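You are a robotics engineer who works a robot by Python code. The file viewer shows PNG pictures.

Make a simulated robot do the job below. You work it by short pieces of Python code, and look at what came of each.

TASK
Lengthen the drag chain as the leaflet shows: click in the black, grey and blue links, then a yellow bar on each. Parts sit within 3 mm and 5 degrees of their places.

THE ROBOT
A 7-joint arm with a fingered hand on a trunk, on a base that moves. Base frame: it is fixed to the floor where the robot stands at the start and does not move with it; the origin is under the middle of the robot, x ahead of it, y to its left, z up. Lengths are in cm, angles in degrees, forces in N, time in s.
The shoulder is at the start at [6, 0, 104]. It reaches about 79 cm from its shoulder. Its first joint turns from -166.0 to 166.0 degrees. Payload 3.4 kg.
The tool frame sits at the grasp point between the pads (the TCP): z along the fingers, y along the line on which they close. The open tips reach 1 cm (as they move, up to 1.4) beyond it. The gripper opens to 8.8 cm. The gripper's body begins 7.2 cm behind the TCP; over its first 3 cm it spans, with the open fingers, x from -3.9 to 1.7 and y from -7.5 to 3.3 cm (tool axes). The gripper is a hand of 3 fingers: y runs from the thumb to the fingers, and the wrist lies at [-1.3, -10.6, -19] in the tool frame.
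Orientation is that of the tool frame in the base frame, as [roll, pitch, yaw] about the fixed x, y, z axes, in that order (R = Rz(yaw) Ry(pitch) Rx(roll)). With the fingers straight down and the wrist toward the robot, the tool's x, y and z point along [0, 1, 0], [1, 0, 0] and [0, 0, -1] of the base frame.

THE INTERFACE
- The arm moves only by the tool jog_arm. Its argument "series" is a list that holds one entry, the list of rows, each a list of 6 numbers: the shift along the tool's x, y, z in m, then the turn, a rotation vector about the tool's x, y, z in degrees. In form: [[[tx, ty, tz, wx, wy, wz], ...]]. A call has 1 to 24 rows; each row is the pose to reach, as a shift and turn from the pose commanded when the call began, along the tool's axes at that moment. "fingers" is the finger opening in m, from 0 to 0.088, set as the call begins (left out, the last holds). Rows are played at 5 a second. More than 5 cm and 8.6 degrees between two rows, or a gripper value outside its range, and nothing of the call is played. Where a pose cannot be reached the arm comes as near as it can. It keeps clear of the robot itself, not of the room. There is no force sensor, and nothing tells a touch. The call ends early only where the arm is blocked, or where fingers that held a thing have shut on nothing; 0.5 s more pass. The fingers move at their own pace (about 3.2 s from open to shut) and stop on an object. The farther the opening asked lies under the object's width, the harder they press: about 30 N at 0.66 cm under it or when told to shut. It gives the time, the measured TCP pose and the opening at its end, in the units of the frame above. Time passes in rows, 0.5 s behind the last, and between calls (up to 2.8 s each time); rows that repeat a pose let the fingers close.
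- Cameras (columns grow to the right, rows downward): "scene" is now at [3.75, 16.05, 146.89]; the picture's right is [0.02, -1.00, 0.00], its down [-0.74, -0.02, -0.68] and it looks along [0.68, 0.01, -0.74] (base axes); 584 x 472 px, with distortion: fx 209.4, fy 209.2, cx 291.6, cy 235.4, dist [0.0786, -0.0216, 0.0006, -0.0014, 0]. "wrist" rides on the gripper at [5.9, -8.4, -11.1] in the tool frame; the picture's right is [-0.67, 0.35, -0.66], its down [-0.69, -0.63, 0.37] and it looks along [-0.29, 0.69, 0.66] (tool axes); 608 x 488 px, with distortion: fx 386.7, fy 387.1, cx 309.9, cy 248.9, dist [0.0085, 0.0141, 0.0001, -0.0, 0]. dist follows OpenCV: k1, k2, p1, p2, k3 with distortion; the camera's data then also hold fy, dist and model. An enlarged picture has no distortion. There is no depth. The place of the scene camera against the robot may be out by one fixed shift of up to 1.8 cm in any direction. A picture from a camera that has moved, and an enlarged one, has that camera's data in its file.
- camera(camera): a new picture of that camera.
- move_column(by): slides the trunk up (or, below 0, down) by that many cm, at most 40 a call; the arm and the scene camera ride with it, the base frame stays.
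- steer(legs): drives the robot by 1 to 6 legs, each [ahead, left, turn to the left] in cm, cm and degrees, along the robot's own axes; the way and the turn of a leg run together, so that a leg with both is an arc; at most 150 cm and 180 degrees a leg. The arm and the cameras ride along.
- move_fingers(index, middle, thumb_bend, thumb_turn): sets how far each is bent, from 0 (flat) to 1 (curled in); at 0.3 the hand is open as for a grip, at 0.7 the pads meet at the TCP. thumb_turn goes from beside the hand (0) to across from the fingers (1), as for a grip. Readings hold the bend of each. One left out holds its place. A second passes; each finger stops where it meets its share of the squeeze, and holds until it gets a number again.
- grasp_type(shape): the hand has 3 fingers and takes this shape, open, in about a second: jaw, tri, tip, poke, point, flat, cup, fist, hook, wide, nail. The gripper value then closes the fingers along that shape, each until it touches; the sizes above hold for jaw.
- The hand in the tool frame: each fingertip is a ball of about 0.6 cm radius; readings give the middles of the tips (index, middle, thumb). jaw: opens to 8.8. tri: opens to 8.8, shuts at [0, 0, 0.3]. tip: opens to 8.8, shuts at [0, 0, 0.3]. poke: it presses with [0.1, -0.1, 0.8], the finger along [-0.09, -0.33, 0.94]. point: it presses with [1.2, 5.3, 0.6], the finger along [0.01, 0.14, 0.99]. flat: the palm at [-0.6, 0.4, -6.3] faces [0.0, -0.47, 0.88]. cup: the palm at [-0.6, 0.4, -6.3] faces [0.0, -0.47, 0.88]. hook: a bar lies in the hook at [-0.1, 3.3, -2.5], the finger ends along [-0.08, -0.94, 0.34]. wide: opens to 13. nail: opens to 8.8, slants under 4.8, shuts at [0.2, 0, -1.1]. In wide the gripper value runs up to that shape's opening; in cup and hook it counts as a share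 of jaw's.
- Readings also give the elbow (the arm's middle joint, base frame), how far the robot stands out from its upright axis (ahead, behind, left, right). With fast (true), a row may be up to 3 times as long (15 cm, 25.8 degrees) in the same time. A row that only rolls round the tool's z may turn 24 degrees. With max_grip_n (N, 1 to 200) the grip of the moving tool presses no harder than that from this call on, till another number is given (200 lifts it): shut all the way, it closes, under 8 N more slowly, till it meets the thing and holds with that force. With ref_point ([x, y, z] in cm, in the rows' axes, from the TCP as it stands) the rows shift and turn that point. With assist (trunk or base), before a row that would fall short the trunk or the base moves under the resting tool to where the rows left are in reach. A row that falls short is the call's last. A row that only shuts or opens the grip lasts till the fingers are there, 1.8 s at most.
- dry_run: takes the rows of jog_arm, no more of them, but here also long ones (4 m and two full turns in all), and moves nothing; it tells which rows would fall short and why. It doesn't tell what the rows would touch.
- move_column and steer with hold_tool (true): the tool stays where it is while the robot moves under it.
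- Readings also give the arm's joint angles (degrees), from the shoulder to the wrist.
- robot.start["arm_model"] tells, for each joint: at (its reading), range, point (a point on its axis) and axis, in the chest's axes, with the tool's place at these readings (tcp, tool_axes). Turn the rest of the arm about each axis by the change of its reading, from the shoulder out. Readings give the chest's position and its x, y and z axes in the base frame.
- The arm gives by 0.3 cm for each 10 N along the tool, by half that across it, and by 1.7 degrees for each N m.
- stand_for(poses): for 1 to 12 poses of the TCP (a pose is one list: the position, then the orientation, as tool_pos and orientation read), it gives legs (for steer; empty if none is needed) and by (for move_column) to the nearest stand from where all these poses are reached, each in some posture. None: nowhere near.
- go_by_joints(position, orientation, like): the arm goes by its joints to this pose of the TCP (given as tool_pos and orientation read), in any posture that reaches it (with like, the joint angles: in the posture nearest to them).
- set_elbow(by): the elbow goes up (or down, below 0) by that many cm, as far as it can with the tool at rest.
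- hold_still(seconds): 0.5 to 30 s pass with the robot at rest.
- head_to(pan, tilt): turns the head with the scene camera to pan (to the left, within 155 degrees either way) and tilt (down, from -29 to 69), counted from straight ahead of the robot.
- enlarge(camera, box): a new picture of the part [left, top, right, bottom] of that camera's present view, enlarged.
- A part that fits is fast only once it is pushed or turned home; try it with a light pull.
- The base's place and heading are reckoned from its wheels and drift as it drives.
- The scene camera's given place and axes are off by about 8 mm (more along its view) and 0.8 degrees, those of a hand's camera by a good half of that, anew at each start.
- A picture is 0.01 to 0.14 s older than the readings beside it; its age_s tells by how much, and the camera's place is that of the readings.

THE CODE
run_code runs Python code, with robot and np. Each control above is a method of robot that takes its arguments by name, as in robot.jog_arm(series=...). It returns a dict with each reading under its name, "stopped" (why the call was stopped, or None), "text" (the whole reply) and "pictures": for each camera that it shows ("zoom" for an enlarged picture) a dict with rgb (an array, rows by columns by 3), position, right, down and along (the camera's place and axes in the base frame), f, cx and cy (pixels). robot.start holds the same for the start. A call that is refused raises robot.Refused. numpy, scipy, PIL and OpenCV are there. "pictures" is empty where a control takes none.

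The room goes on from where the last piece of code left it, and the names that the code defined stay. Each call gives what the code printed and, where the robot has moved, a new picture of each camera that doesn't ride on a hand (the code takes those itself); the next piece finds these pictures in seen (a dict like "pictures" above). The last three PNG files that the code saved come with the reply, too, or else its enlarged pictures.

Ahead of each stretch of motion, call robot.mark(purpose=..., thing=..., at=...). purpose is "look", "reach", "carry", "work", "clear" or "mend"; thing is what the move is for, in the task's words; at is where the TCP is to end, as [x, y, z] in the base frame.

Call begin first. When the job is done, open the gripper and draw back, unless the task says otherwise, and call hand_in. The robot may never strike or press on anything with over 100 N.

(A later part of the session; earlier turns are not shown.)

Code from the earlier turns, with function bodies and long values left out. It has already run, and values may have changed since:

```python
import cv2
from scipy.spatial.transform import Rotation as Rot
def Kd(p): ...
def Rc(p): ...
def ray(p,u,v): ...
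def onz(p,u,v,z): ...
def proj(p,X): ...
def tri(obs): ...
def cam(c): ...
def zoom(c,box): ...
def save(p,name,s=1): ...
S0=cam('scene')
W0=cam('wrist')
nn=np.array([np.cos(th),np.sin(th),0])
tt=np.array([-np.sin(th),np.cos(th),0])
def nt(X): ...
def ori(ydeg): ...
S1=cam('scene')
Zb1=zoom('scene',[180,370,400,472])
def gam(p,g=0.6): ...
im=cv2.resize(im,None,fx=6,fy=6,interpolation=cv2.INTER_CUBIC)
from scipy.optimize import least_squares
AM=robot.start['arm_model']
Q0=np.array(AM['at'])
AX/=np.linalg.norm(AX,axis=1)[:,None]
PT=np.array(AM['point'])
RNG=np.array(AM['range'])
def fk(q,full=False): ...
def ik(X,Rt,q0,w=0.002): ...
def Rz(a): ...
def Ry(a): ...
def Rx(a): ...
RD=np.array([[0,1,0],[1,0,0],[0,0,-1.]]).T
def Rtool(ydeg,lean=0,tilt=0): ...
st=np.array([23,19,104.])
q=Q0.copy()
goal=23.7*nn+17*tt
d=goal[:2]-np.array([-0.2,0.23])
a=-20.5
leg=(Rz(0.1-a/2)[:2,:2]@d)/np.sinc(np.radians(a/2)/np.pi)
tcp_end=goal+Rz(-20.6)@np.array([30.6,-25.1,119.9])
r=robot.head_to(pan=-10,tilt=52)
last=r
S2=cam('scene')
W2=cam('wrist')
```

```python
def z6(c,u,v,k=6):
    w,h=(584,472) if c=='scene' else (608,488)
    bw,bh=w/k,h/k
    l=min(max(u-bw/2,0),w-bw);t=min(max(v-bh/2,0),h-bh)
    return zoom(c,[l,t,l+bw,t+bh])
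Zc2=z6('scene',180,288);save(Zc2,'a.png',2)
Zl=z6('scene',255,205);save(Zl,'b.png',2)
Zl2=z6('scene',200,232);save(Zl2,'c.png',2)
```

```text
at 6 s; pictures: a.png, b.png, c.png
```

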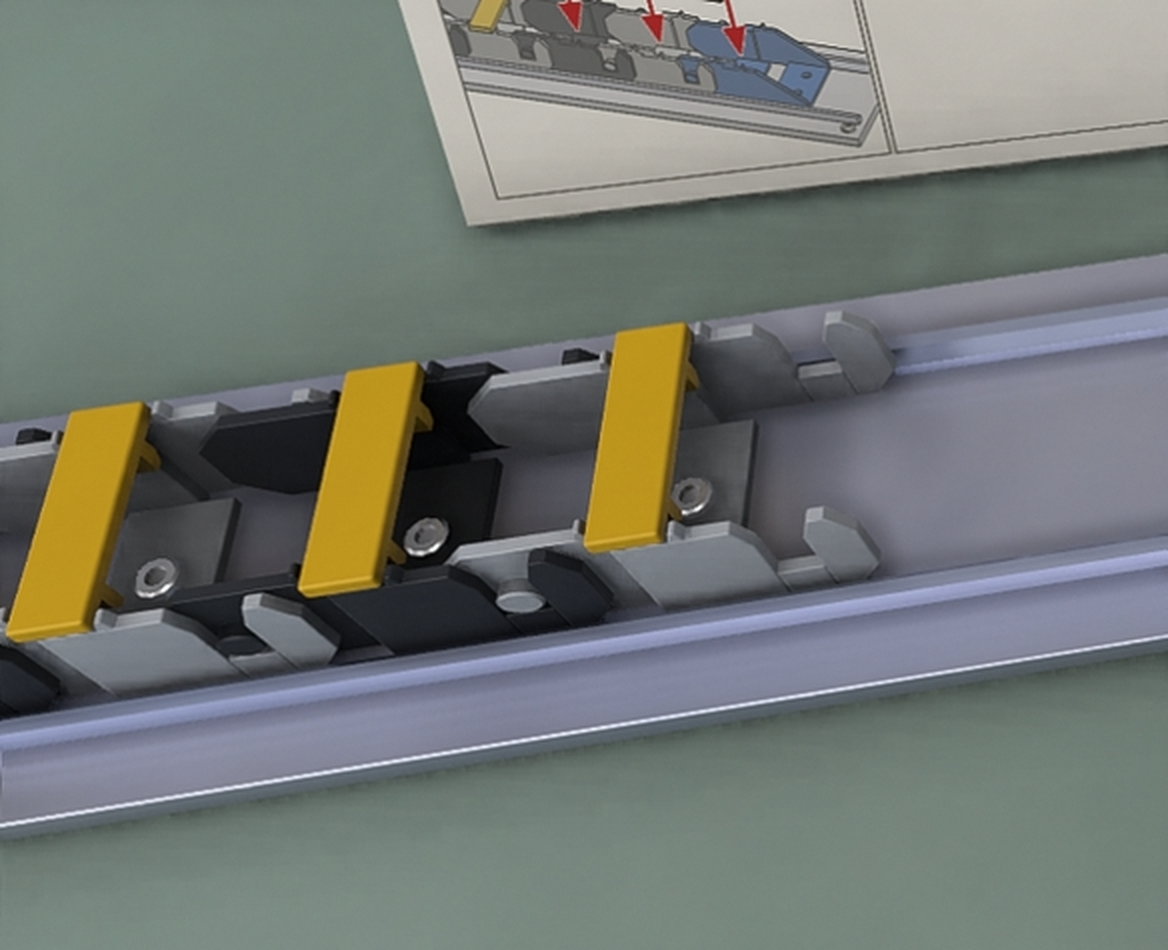

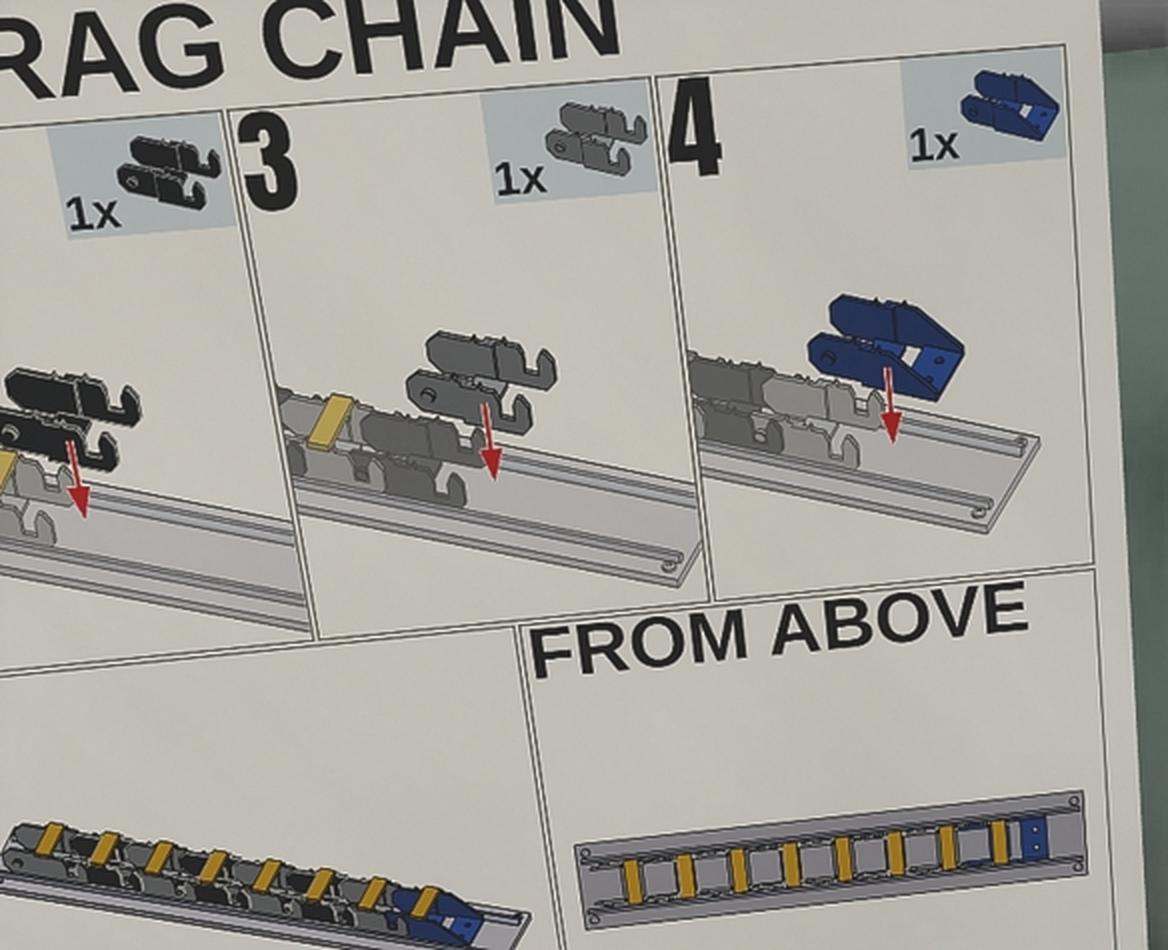

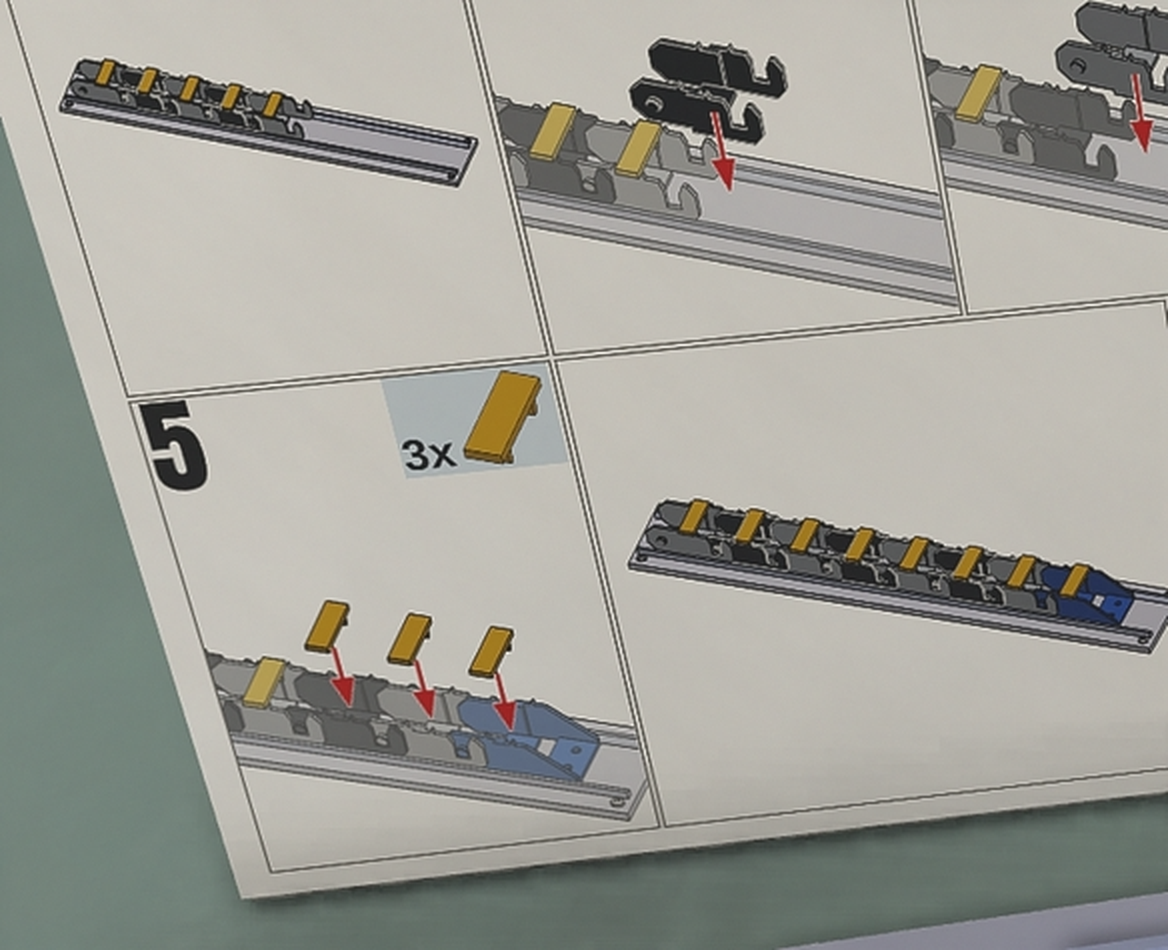

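```python
Zp2=z6('scene',335,222);save(gam(Zp2,.7),'a.png',2)
Zg2=z6('wrist',140,107);save(Zg2,'b.png',2)
Zb2=z6('wrist',60,160);save(gam(Zb2,.7),'c.png',2)
Zf2=z6('wrist',270,140);Zn2=z6('wrist',130,262);Zh2=z6('scene',480,175);Zr2=z6('scene',260,275);Zrl2=z6('scene',95,310);Zfs2=z6('scene',335,190)
```

```text
at 6 s; pictures: a.png, b.png, c.png
```

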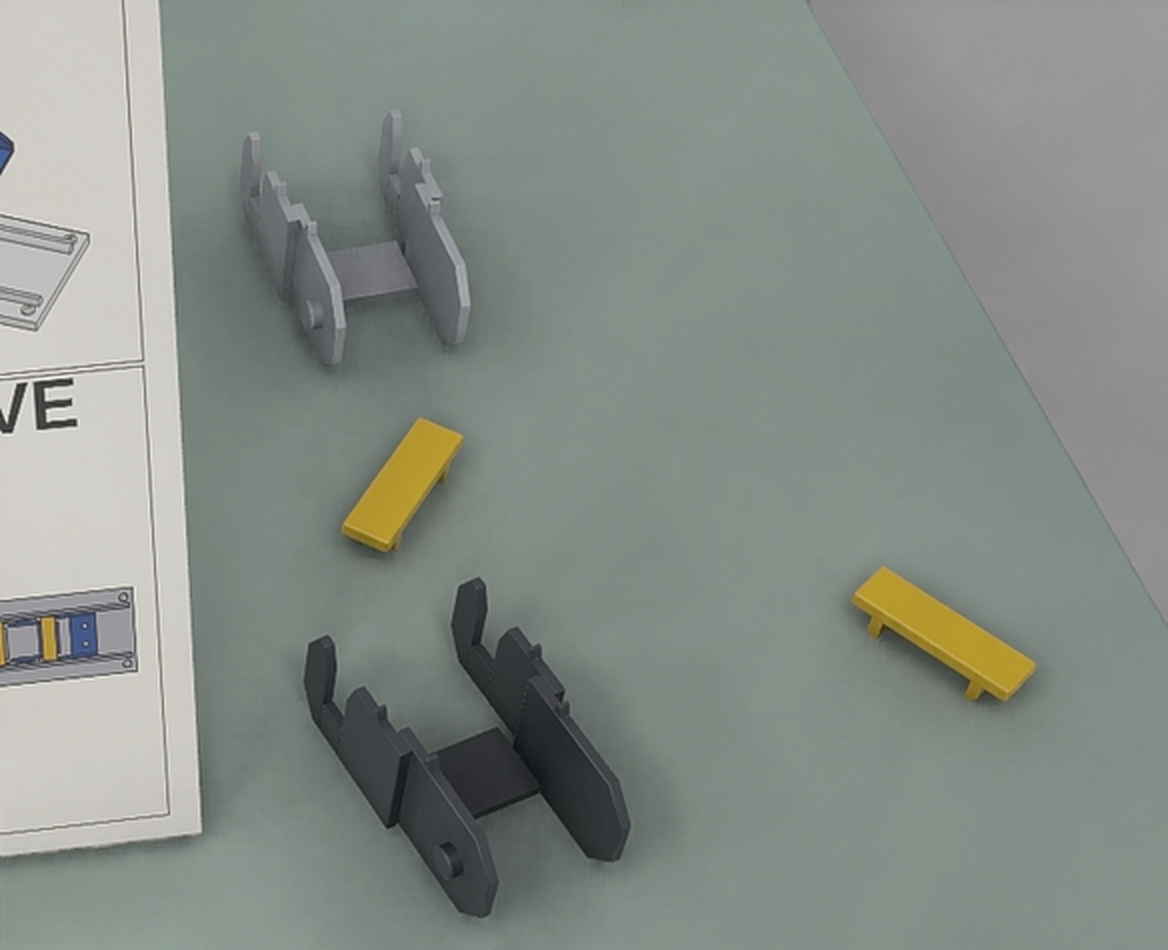

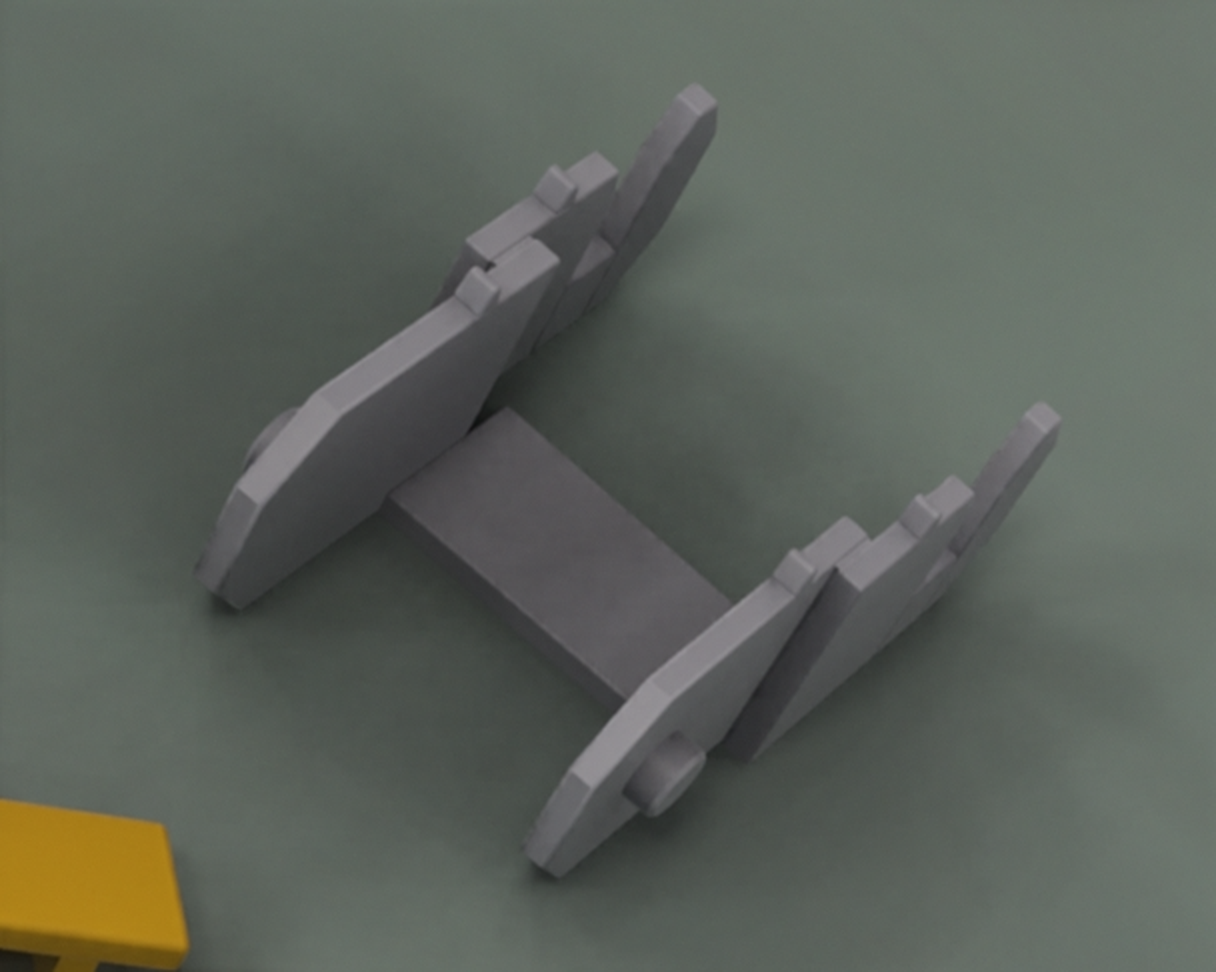

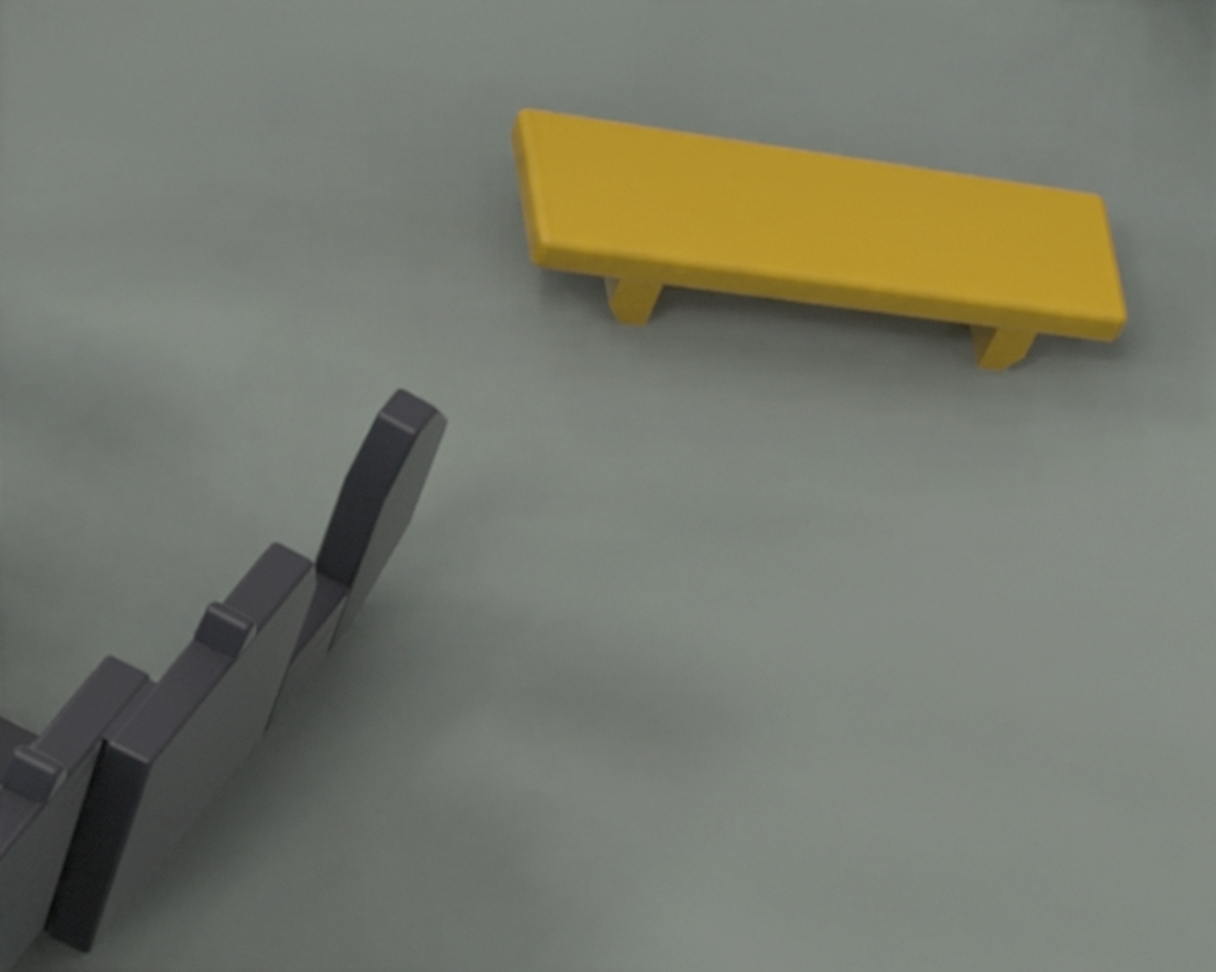

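```python
PAR=dict(P=5.5,H=3.0,vi0=1.9,vi1=2.2,vo0=2.25,vo1=2.55,ue=4.2,c=0.9,hc=0.9,ui=0.2,uo=-0.2,s=0.45,s2=0.8,hs=0.7,hb=1.1,ut=3.8,uf=4.3,hf=0.8,vp=2.55,rp=0.4,cb=0.9,ct=0.3,n0=0.8,n1=1.1,nh=0.25,
         bl=2.6,bw=0.75,bt=0.3,lh=0.8,l0=1.5,l1=1.85,l2=1.7,lw=0.7,zt=87.3)
def LP(name,G):
    # name: vertex key + side (L/R) + face (i/o)
    k,s,f=name[:-2],name[-2],name[-1];sg=1 if s=='L' else -1
    g=G;H=g['H'];h=g['P']/2
    I=dict(a=(-g['ue']+g['c'],H),b=(g['ui'],H),c=(-g['ue'],H-g['hc']),d=(-g['ue'],g['hc']),e=(-g['ue']+g['c'],0))
    O=dict(f=(g['uo'],H),g=(h-g['s2'],H),h=(h+g['s2'],H),i=(g['ut'],H),j=(g['uo'],0),k=(h-g['s'],g['hb']),l=(h+g['s'],g['hb']),m=(g['uf'],H-g['hf']),n=(g['uf'],g['hf']),o=(h+g['s'],H-g['hs']),q=(h-g['s'],H-g['hs']))
    if k=='p': return np.array([-h,sg*g['vp'],H/2])
    if k in I: u,w=I[k];v={'i':g['vi0'],'o':g['vi1'],'m':(g['vi0']+g['vi1'])/2}[f]
    else: u,w=O[k];v={'i':g['vo0'],'o':g['vo1'],'m':(g['vo0']+g['vo1'])/2}[f]
    return np.array([u,sg*v,w])
def h2(u,v): return ((u+.5)/2-.5,(v+.5)/2-.5)
OBS=[] # (pic, camname, obj, fn(G)->local point, uv)
def addL(p,c,obj,D,du=0):
    for k,uv in D.items(): OBS.append((p,c,obj,(lambda G,k=k:LP(k,G)+[du*G['P'],0,0]),h2(*uv)))
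def addB(p,c,obj,D,du=None):
    for k,uv in D.items():
        if du is None: fn=lambda G,k=k:np.array([k[0]*G['bw'],k[1]*G['bl'],G['lh']+k[2]*G['bt']])
        else: fn=lambda G,k=k:np.array([k[0]*G['bw']+du*G['P'],k[1]*G['bl'],G['H']+k[2]*G['bt']])
        OBS.append((p,c,obj,fn,h2(*uv)))
addL(Zg2,'w','grey',dict(aLo=(318,392),aLi=(341,411),bLo=(533,238),bLi=(558,259),cLo=(236,483),cLi=(259,502),dLo=(195,573),dLi=(218,592),eLi=(239,609),fLo=(467,241),fLi=(490,260),gLo=(596,152),gLi=(617,171),hLo=(677,95),hLi=(699,113),iLo=(696,83),iLi=(716,101),
 aRi=(646,681),aRo=(671,699),bRi=(846,517),bRo=(869,537),cRi=(568,768),cRo=(591,786),dRi=(526,848),dRo=(548,866),eRo=(560,877),fRi=(838,568),fRo=(861,589),gRi=(952,475),gRo=(973,493),jRo=(751,762),hRi=(1025,413),hRo=(1046,431),iRi=(1041,402),iRo=(1060,420),pRo=(677,783),lLi=(613,250),kLi=(572,279)))
addL(Zp2,'s','grey',dict(iLm=(253,132),iRm=(395,111),cLm=(339,299),dLm=(339,333),cRm=(462,278),dRm=(464,312),pLo=(312,315),eLm=(331,363),eRm=(455,344)))
addL(Zp2,'s','black',dict(iLm=(321,637),iRm=(473,579),gLm=(358,689),gRm=(511,629),bLm=(405,731),bRm=(535,678),jLo=(388,826),pLo=(446,862),dLm=(491,885),dRm=(624,827)))
addL(Zb2,'w','black',dict(iRi=(401,388),iRo=(437,407),hRi=(379,414),hRo=(413,433),gRi=(276,542),gRo=(312,561),fRi=(109,741),fRo=(150,761),jRo=(88,952),bRi=(109,657),bRo=(149,676),lRo=(349,588)))
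addB(Zb2,'w','b1',{(1,1,1):(520,107),(1,-1,1):(1103,195),(-1,-1,1):(1128,320),(-1,1,1):(541,246),(-1,1,0):(534,266),(-1,-1,0):(1116,341)})
addB(Zp2,'s','b1',{(1,1,1):(341,529),(1,-1,1):(420,417),(-1,-1,1):(464,433),(-1,1,1):(388,544)})
addB(Zp2,'s','b2',{(1,1,1):(883,566),(1,-1,1):(1037,662),(-1,-1,1):(1008,694),(-1,1,1):(852,596)})
addL(Zc2,'s','chain',dict(hRi=(808,509),iRi=(826,507),hRo=(806,521),iRo=(824,519),gRi=(729,521),gRo=(727,533),hLo=(827,312),iLo=(843,310),gLo=(753,323),gLi=(752,334),pRo=(520,602),jRo=(664,609),aRi=(459,545),aRo=(455,557),aLo=(492,375),aLi=(488,386),kLi=(803,379),lLi=(843,372),kRo=(781,573),lRo=(823,567),mRo=(858,528),nRo=(879,566),oRo=(804,541),qRo=(760,546)))
addB(Zc2,'s','chain',{(-1,1,1):(617,330),(1,1,1):(688,322),(1,-1,1):(660,536),(-1,-1,1):(584,545)},0)
addB(Zc2,'s','chain',{(-1,1,1):(346,371),(1,1,1):(417,361),(1,-1,1):(376,580),(-1,-1,1):(298,590)},-1)
addB(Zc2,'s','chain',{(-1,1,1):(70,411),(1,1,1):(143,402),(1,-1,1):(87,625),(-1,-1,1):(7,636)},-2)
def corr(p,c):
    R=Rc(p);q=dict(p);q['position']=np.array(p['position'])+R@c[:3];R2=R@Rot.from_rotvec(np.radians(c[3:])).as_matrix()
    q['right'],q['down'],q['along']=R2.T;return q
POS=dict(grey=[83.5,-21,-17,0],black=[64.4,-11.6,-5,0],b1=[73.4,-15.8,28,0],b2=[61,-26,-75,0],chain=[72,30,-110.6,0.5])
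keys=list(PAR);objs=list(POS)
def unpack(x):
    G=dict(zip(keys,x[12:12+len(keys)]));P=dict(zip(objs,x[12+len(keys):].reshape(-1,4)));return dict(s=x[:6],w=x[6:12]),G,P
x0=np.r_[np.zeros(12),[PAR[k] for k in keys],np.ravel([POS[o] for o in objs])]
def res(x):
    C,G,P=unpack(x);out=[];cache={}
    for p,c,o,fn,uv in OBS:
        if id(p) not in cache: cache[id(p)]=corr(p,C[c])
        X=Rz(P[o][2])@fn(G)+[P[o][0],P[o][1],G['zt']+P[o][3]]
        out+=list((proj(cache[id(p)],X)[0]-uv)/0.7)
    out+=list(x[:12]/np.array([1,1,1,.6,.6,.6,.35,.35,.35,.35,.35,.35]))
    out+=list((x-x0)[12:12+len(keys)]/np.array([0.5]*(len(keys)-1)+[3]))
    out+=[P[o][3]/0.003 for o in objs if o!='chain']+[(P['chain'][3]-.5)/.3]
    return np.array(out)
s=least_squares(res,x0,loss='soft_l1');C,G,PO=unpack(s.x)
print(C,{k:round(v,2) for k,v in G.items()},PO,np.abs(s.fun[:2*len(OBS)]).mean(),np.abs(s.fun).max())
im=Zh2['rgb'].copy()
def Tof(r): return np.array(r['tool_pos']),Rot.from_euler('xyz',r['orientation'],degrees=True).as_matrix()
X,R=Tof(last);tips=np.array(last['fingertips'])@R.T+X
for p,col in [(Zh2,(255,0,0)),(corr(Zh2,C['s']),(0,255,0))]:
    for u in proj(p,tips): cv2.circle(im,tuple(np.round(u).astype(int)),2,col,-1)
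save(im,'a.png',2)
im=W2['rgb'].copy()
for p,col in [(W2,(255,0,0)),(corr(W2,C['w']),(0,255,0))]:
    for u in proj(p,tips): cv2.circle(im,tuple(np.round(u).astype(int)),2,col,-1)
save(im,'b.png',2)
```

```text
{'s': array([ 0.29,  0.58,  1.64,  0.58, -0.27, -0.81]), 'w': array([ 0.05, -0.06, -0.1 , -0.12, -0.32,  0.61])} {'P': np.float64(5.75), 'H': np.float64(3.38), 'vi0': np.float64(1.9), 'vi1': np.float64(2.19), 'vo0': np.float64(2.27), 'vo1': np.float64(2.56), 'ue': np.float64(4.37), 'c': np.float64(0.81), 'hc': np.float64(0.94), 'ui': np.float64(0.35), 'uo': np.float64(-0.35), 's': np.float64(0.45), 's2': np.float64(0.81), 'hs': np.float64(0.88), 'hb': np.float64(1.22), 'ut': np.float64(4.04), 'uf': np.float64(4.48), 'hf': np.float64(0.75), 'vp': np.float64(2.54), 'rp': np.float64(0.4), 'cb': np.float64(0.9), 'ct': np.float64(0.3), 'n0': np.float64(0.8), 'n1': np.float64(1.1), 'nh': np.float64(0.25), 'bl': np.float64(2.57), 'bw': np.float64(0.76), 'bt': np.float64(0.38), 'lh': np.float64(0.7), 'l0': np.float64(1.5), 'l1': np.float64(1.85), 'l2': np.float64(1.7), 'lw': np.float64(0.7), 'zt': np.float64(87.07)} {'grey': array([ 84.72, -20.2 , -15.99,   0.  ]), 'black': array([ 66.29, -11.39,  -4.17,  -0.  ]), 'b1': array([ 75.82, -15.9 ,  28.95,  -0.  ]), 'b2': array([ 63.34, -26.05, -74.13,   0.  ]), 'chain': array([  72.44,   30.08, -110.18,    1.2 ])} 1.3783952331039682 22.13323024382232
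at 6 s; pictures: a.png, b.png
```

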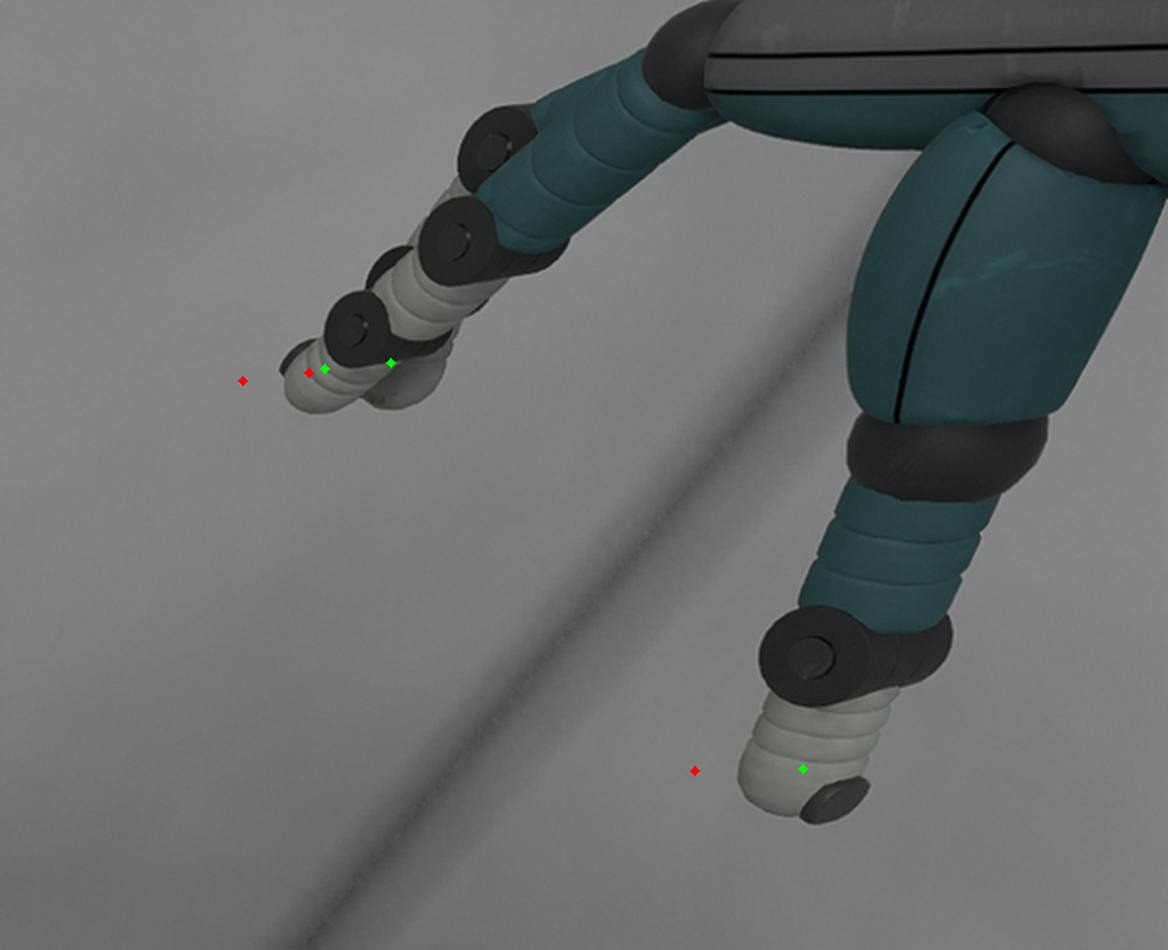

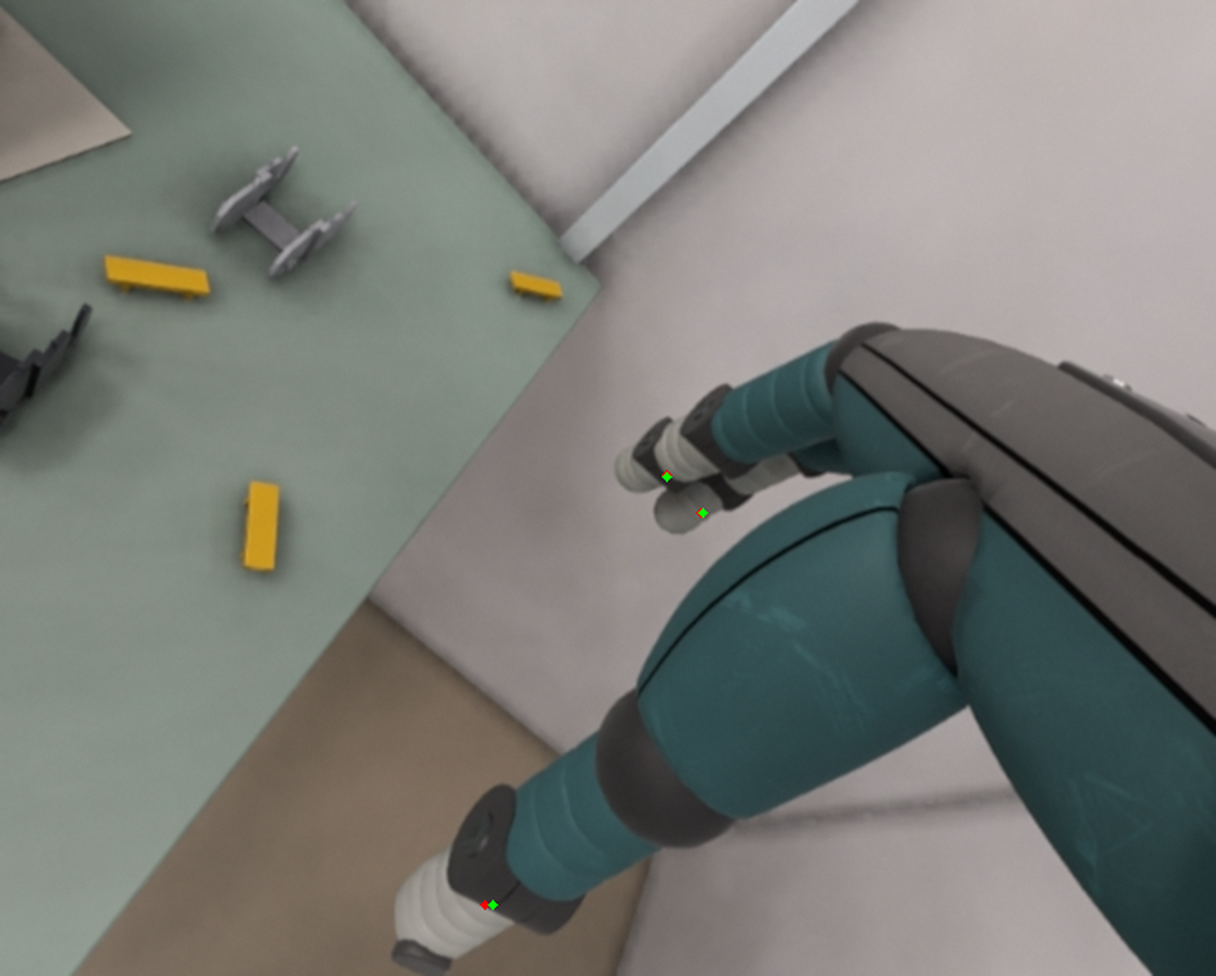

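```python
TIPOBS=[(W2,'w',tips[0],h2(637,470),1.5),(W2,'w',tips[1],h2(677,510),1.5),(W2,'w',tips[2],h2(438,920),3),(Zh2,'s',tips[0],h2(320,383),3),(Zh2,'s',tips[1],h2(398,378),3),(Zh2,'s',tips[2],h2(792,775),4)]
def res2(x):
    C,G,P=unpack(x)
    return np.r_[res(x),np.ravel([(proj(corr(p,C[c]),X)[0]-uv)/sg for p,c,X,uv,sg in TIPOBS])]
s=least_squares(res2,s.x,loss='soft_l1');C,G,PO=unpack(s.x)
G={k:float(v) for k,v in G.items()}
print(C,{k:round(v,2) for k,v in G.items()},PO,np.abs(s.fun[:2*len(OBS)]).mean(),s.fun[-12:])
print([(i,o[2],o[4],s.fun[2*i:2*i+2].round(1)) for i,o in enumerate(OBS) if np.abs(s.fun[2*i:2*i+2]).max()>4])

from scipy.spatial import ConvexHull
from scipy.ndimage import map_coordinates, gaussian_filter
def prism(poly,v0,v1,skip=(),cross=True,ax='v'):
    f=(lambda a,b,v:[a,v,b]) if ax=='v' else (lambda a,b,v:[v,a,b])
    A=np.array([f(u,w,v0) for u,w in poly]);B=np.array([f(u,w,v1) for u,w in poly]);n=len(poly);E=[]
    for i in range(n):
        if i not in skip: E+=[(A[i],A[(i+1)%n]),(B[i],B[(i+1)%n])]
        if cross: E.append((A[i],B[i]))
    return np.vstack([A,B]),E
def link_model(g,blue=False):
    H=g['H'];h=g['P']/2;S=[]
    for sg in (1,-1):
        S.append(prism([(-g['ue'],g['hc']),(-g['ue']+g['c'],0),(g['ui'],0),(g['ui'],H),(-g['ue']+g['c'],H),(-g['ue'],H-g['hc'])],sg*g['vi0'],sg*g['vi1']))
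        o=(sg*g['vo0'],sg*g['vo1'])
        if blue:
            S.append(prism([(g['uo'],0),(g.get('be',5),0),(g.get('be',5),g.get('bh',.8)),(g.get('bu',1.3),H),(g['uo'],H)],*o))
        else:
            S.append(prism([(g['uo'],0),(h-g['s'],0),(h-g['s'],H-g['hs']),(h-g['s2'],H),(g['uo'],H)],*o))
            S.append(prism([(h-g['s'],0),(h+g['s'],0),(h+g['s'],g['hb']),(h-g['s'],g['hb'])],*o,skip=(1,3)))
            S.append(prism([(h+g['s'],0),(g['ut'],0),(g['uf'],g['hf']),(g['uf'],H-g['hf']),(g['ut'],H),(h+g['s2'],H),(h+g['s'],H-g['hs'])],*o))
        V,E=prism([(-h+g['rp']*np.cos(a),H/2+g['rp']*np.sin(a)) for a in np.arange(16)*np.pi/8],sg*g['vp'],sg*g['vi1'],cross=False);S.append((V,E[::2]))
        S.append(prism([(g['n0'],H),(g['n1'],H),(g['n1'],H+g['nh']),(g.get('n2',g['n0']+.15),H+g['nh'])],*o,skip=(0,)))
        S.append(prism([(-g['n0'],H),(-g['n1'],H),(-g['n1'],H+g['nh']),(-g.get('n2',g['n0']+.15),H+g['nh'])],sg*g['vi0'],sg*g['vi1'],skip=(0,)))
    S.append(prism([(-g['cb'],0),(g['cb'],0),(g['cb'],g['ct']),(-g['cb'],g['ct'])],-g['vi1']+.01,g['vi1']-.01))
    return S
def bar_model(g):
    # origin: underside of the plate
    S=[prism([(-g['bw'],0),(g['bw'],0),(g['bw'],g['bt']),(-g['bw'],g['bt'])],-g['bl'],g['bl'])]
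    for sg in (1,-1):
        S.append(prism([(sg*g['l0'],0),(sg*g['l1'],0),(sg*g['l1'],-g.get('l3',.3)),(sg*g['l2'],-g['lh']),(sg*g['l0'],-g['lh'])],-g['lw'],g['lw'],ax='u',skip=(0,)))
    return S
MOD=dict(link=link_model,blue=lambda g:link_model(g,True),bar=bar_model)
def edges_of(S): return np.array([e for V,E in S for e in E])
def T4(X,R):
    T=np.eye(4);T[:3,:3]=R;T[:3,3]=X;return T
def app(T,X): return X@T[:3,:3].T+T[:3,3]
def hulls(items,g):
    return [ConvexHull(app(T,V)).equations for kind,T in items for V,E in MOD[kind](g)]
def visible(X,o,HS):
    vis=np.ones(len(X),bool);D=o-X
    for eq in HS:
        num=-(X@eq[:,:3].T+eq[:,3]+0.012);den=D@eq[:,:3].T
        with np.errstate(all='ignore'): t=num/den
        t1=np.where(den>0,t,np.inf).min(1);t0=np.where(den<0,t,-np.inf).max(1)
        vis&=~(np.maximum(t0,0)<np.minimum(t1,1))
    return vis
def fproj(p,X):
    if 'dist' in p: return proj(p,X)
    Xc=(X-p['position'])@Rc(p);return Xc[:,:2]/Xc[:,2:]*p['f']+[p['cx'],p['cy']]
def samples(p,kind,T,g,HS,step=0.12):
    E=edges_of(MOD[kind](g));L=np.linalg.norm(E[:,1]-E[:,0],axis=1);ii=[];ff=[]
    for i,l in enumerate(L):
        n=max(1,int(l/step));ii+=[i]*n;ff+=list((np.arange(n)+.5)/n)
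    ii=np.array(ii);ff=np.array(ff);d=E[ii,1]-E[ii,0];Xl=E[ii,0]+d*ff[:,None]
    X=app(T,Xl);uv=fproj(p,X);tv=fproj(p,app(T,Xl+0.01*d/L[ii,None]))-uv;tv/=np.linalg.norm(tv,axis=1)[:,None]+1e-9
    hh,ww=p['rgb'].shape[:2]
    ok=visible(X,p['position'],HS)&(uv[:,0]>4)&(uv[:,1]>4)&(uv[:,0]<ww-5)&(uv[:,1]<hh-5)&((X-p['position'])@p['along']>1)
    if 'mask' in p:
        k=np.where(ok)[0];ok[k]=~p['mask'][uv[k,1].astype(int),uv[k,0].astype(int)]
    return ii[ok],ff[ok],uv[ok],np.c_[-tv[ok,1],tv[ok,0]],Xl[ok]
def overlay(p,items,g=None,name='a.png',s=2,gm=.7,step=0.05):
    g=g or G;im=cv2.resize(gam(p,gm),None,fx=s,fy=s,interpolation=cv2.INTER_CUBIC);HS=hulls(items,g)
    for j,(kind,T) in enumerate(items):
        for u in samples(p,kind,T,g,HS,step)[2]: cv2.circle(im,tuple(np.round((u+.5)*s-.5).astype(int)),1,[(255,0,0),(0,255,255),(255,0,255),(0,255,0)][j%4],-1)
    save(im,name)
def Tp(o,dz=0): P=PO[o];return T4([P[0],P[1],G['zt']+P[3]+dz],Rz(P[2]))
def tr(x=0,y=0,z=0): return T4([x,y,z],np.eye(3))
overlay(corr(Zg2,C['w']),[('link',Tp('grey'))],name='a.png')
overlay(corr(Zb2,C['w']),[('link',Tp('black')),('bar',Tp('b1',G['lh']))],name='b.png')
def chain_items(T,n=3,g=None):
    g=g or G;return [('link',T@tr(-i*g['P'])) for i in range(n)]+[('bar',T@tr(-i*g['P'],0,g['H'])) for i in range(n)]
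overlay(corr(Zc2,C['s']),chain_items(Tp('chain')),name='c.png',step=.1)
```

```text
{'s': array([-0.04,  0.53,  1.14,  0.67, -0.33, -0.76]), 'w': array([ 0.75,  0.03,  0.34, -0.15, -0.33,  0.59])} {'P': 5.95, 'H': 3.5, 'vi0': 1.96, 'vi1': 2.26, 'vo0': 2.35, 'vo1': 2.65, 'ue': 4.52, 'c': 0.84, 'hc': 0.97, 'ui': 0.36, 'uo': -0.36, 's': 0.47, 's2': 0.84, 'hs': 0.91, 'hb': 1.26, 'ut': 4.17, 'uf': 4.64, 'hf': 0.78, 'vp': 2.63, 'rp': 0.4, 'cb': 0.9, 'ct': 0.3, 'n0': 0.8, 'n1': 1.1, 'nh': 0.25, 'bl': 2.66, 'bw': 0.78, 'bt': 0.4, 'lh': 0.72, 'l0': 1.5, 'l1': 1.85, 'l2': 1.7, 'lw': 0.7, 'zt': 85.65} {'grey': array([ 86.39, -21.06, -15.99,   0.  ]), 'black': array([ 67.33, -11.95,  -4.17,  -0.  ]), 'b1': array([ 77.19, -16.61,  28.95,  -0.  ]), 'b2': array([ 64.28, -27.08, -74.24,  -0.  ]), 'chain': array([  73.7 ,   30.9 , -110.18,    1.23])} 1.379617646248293 [ 0.55  0.4  -0.23 -0.1   0.03 -0.85  0.53  0.05 -1.43 -0.12  0.7   0.78]
[(40, 'grey', (169.25, 149.25), array([ 1.9, 19.4])), (41, 'grey', (169.25, 166.25), array([-1.1, 19.8])), (42, 'grey', (230.75, 138.75), array([ 3.4, 18.7])), (43, 'grey', (231.75, 155.75), array([-2.3, 19.2])), (46, 'grey', (227.25, 171.75), array([-4.6, -1.1])), (55, 'black', (245.25, 442.25), array([-3.1, 20.7])), (56, 'black', (311.75, 413.25), array([-4.8, 22. ])), (94, 'chain', (331.75, 304.25), array([4.2, 3.3]))]
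at 6 s; pictures: a.png, b.png, c.png
```

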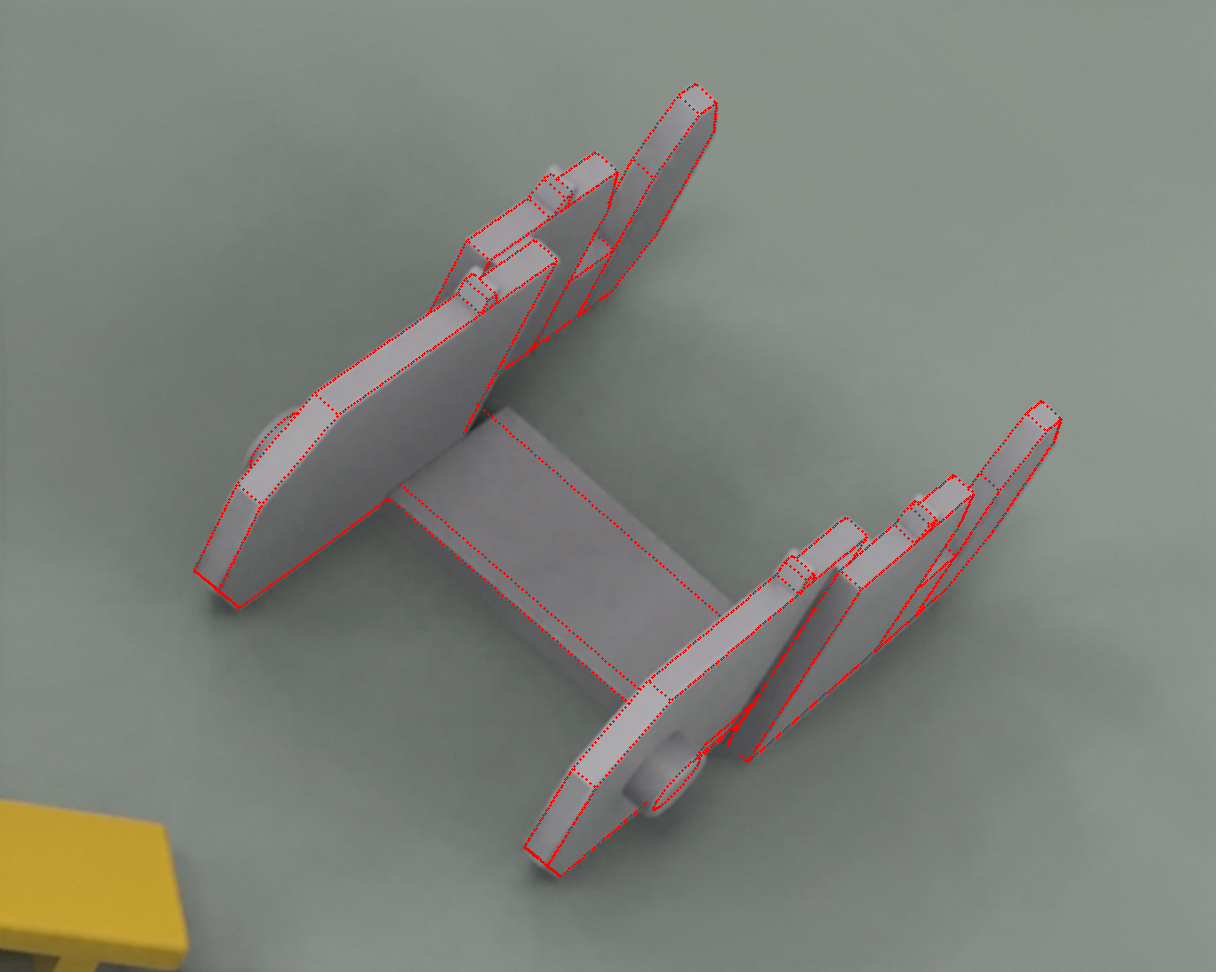

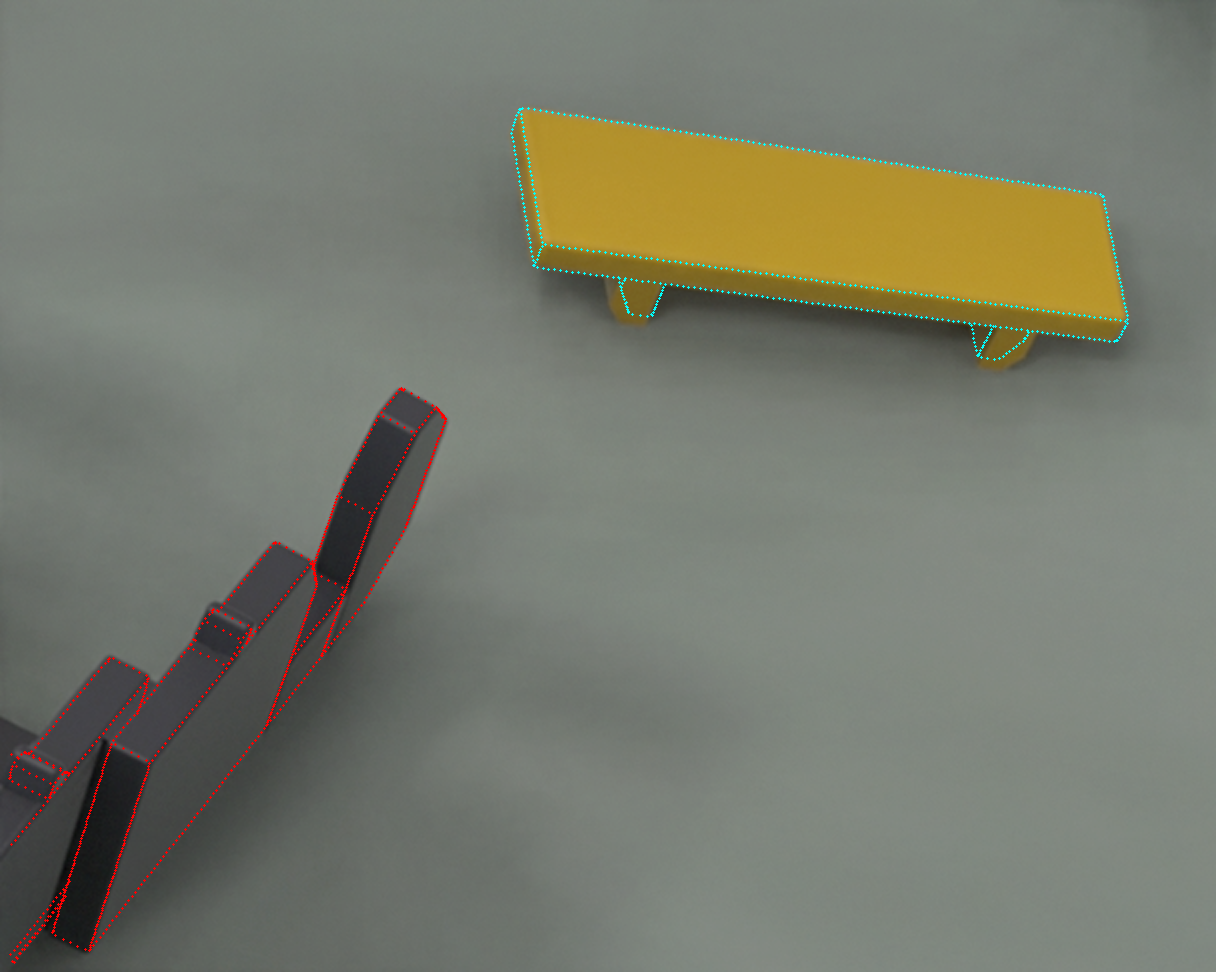

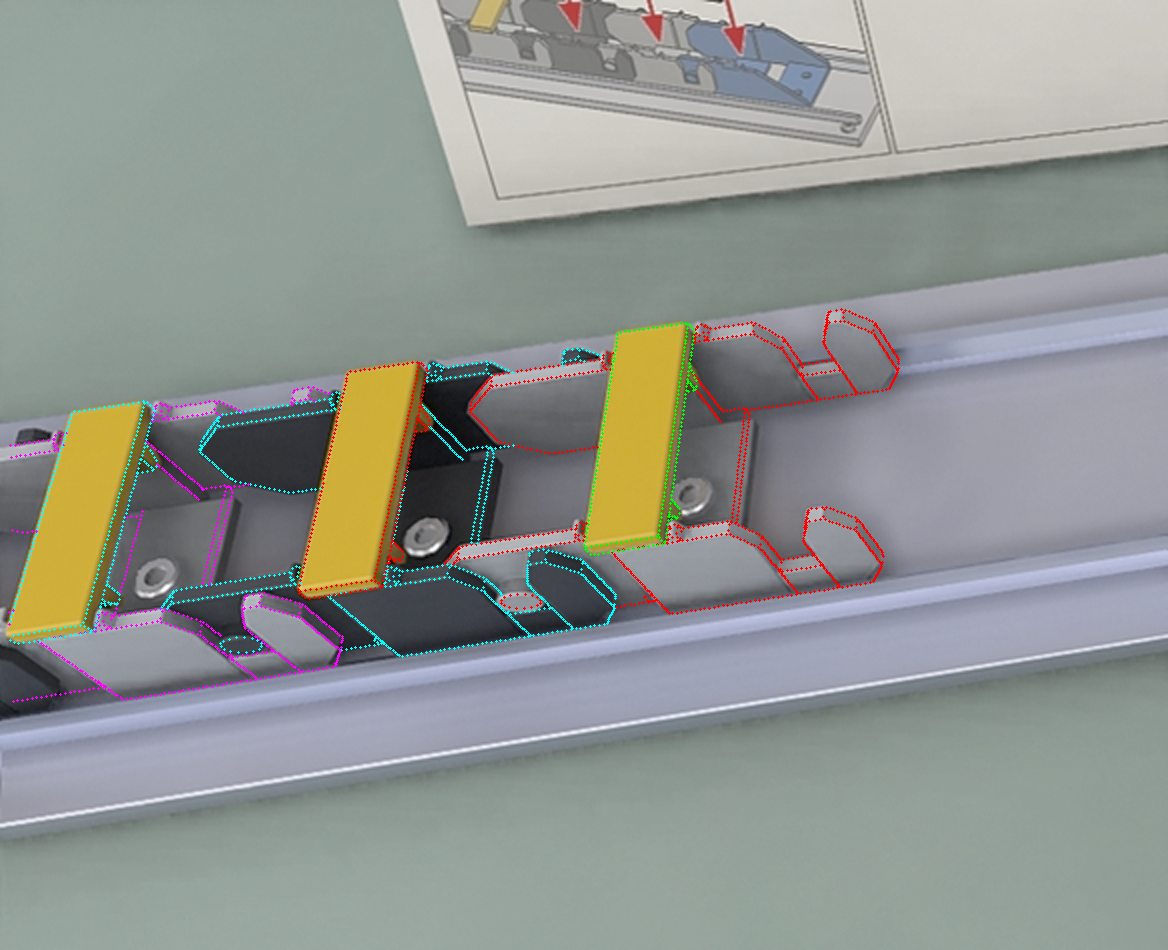

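```python
from scipy.spatial.transform import Slerp
G.update(rp=0.45,cb=1.05,ct=0.45,n0=0.83,n1=1.1,nh=0.38,n2=1.02,uf=4.55,hf=0.85,hb=1.3,l0=1.55,l1=1.93,l2=1.78,lh=0.8,lw=0.72,l3=0.35)
def Tm(r): return T4(*Tof(r))
CMD=Tm(last)
def show(r):
    print('t',r['time'],'pos',r['tool_pos'],'ori',r['orientation'],'gap',r['finger_gap'],'stopped',r['stopped'],'\n q',r['joint angles'],'tips',r['fingertips'],'elbow',r['elbow'])
def path(T0,WP,v=4.0,w=8.0,blend=True,ease=True):
    Ts=[T0]+list(WP);X=np.array([T[:3,3] for T in Ts]);R=Rot.from_matrix([T[:3,:3] for T in Ts])
    v=np.broadcast_to(v,len(WP))
    d=[max(np.linalg.norm(X[i+1]-X[i])/v[i],np.degrees((R[i].inv()*R[i+1]).magnitude())/w,1e-3) for i in range(len(WP))]
    s=np.r_[0,np.cumsum(d)];n=max(1,int(np.ceil(s[-1]+(1 if ease and s[-1]>1.5 else 0))))
    wt=np.ones(n)
    if ease and n>=3: wt[0]=wt[-1]=0.5
    tt_=np.clip(np.cumsum(wt)/wt.sum()*s[-1],0,s[-1]);sl=Slerp(s,R);out=[]
    for t in tt_:
        b=min(0.8,t,s[-1]-t) if blend else 0;ts=np.clip(t+np.linspace(-b,b,9),0,s[-1])
        out.append(T4([np.interp(ts,s,X[:,k]).mean() for k in range(3)],sl(ts).mean().as_matrix()))
    return out
def rows_of(Ts,T0):
    out=[]
    for T in Ts:
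        D=np.linalg.inv(T0)@T;out.append([float(a) for a in np.r_[D[:3,3]/100,np.degrees(Rot.from_matrix(D[:3,:3]).as_rotvec())]])
    return out
def play(Ts,**kw):
    global CMD,last
    for i in range(0,len(Ts),24):
        ch=Ts[i:i+24];r=robot.jog_arm(series=[rows_of(ch,CMD)],**kw);last=r;CMD=ch[-1].copy();kw.pop('fingers',None)
        if r['stopped']: print('STOP',r['text']);break
    show(r);D=np.linalg.inv(CMD)@Tm(r);print(' err base',Tm(r)[:3,3]-CMD[:3,3],'rot(tool)',np.degrees(Rot.from_matrix(D[:3,:3]).as_rotvec()));return r
def dry(Ts):
    k=int(np.ceil(len(Ts)/24));print(len(Ts),robot.dry_run(series=[rows_of(Ts[::-1][::k][::-1],CMD)])['text'])
def mark(pu,th,T): robot.mark(purpose=pu,thing=th,at=[round(float(a),1) for a in T[:3,3]])
def up(T,z): return tr(0,0,z)@T
def link_grip(TL,lean=0,u=0.65,w=2.5): return TL@T4([u,0,w],Rtool(90,lean))
Tg=link_grip(Tp('black'));Tpre=up(Tg,8)
Ts=path(CMD,[Tpre]);dry(Ts)
mark('reach','black link',Tg)
r=play(Ts,fingers=0.072)
W3=cam('wrist');save(W3,'w.png',2)
```

```text
15 every row is in reach
fingertips at the last pose, as now bent (base frame): [[67.8, -7.0, 95.9], [69.2, -7.0, 95.8], [67.6, -16.9, 96.0]]
t 9.7 pos [67.94, -12.04, 96.0] ori [179.9, -0.3, 175.5] gap 7.13 stopped None 
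 q [1.6, 27.9, -21.0, 89.9, 37.4, 90.9, -137.4] tips [[0.5, 4.29, 0.34], [-0.86, 4.22, 0.34], [-0.03, -4.17, 0.27]] elbow [47.42, -1.91, 125.47]
 err base [-0.04 -0.04 -0.15] rot(tool) [-0.1   0.3   0.33]
at 10 s; pictures: scene, w.png
```

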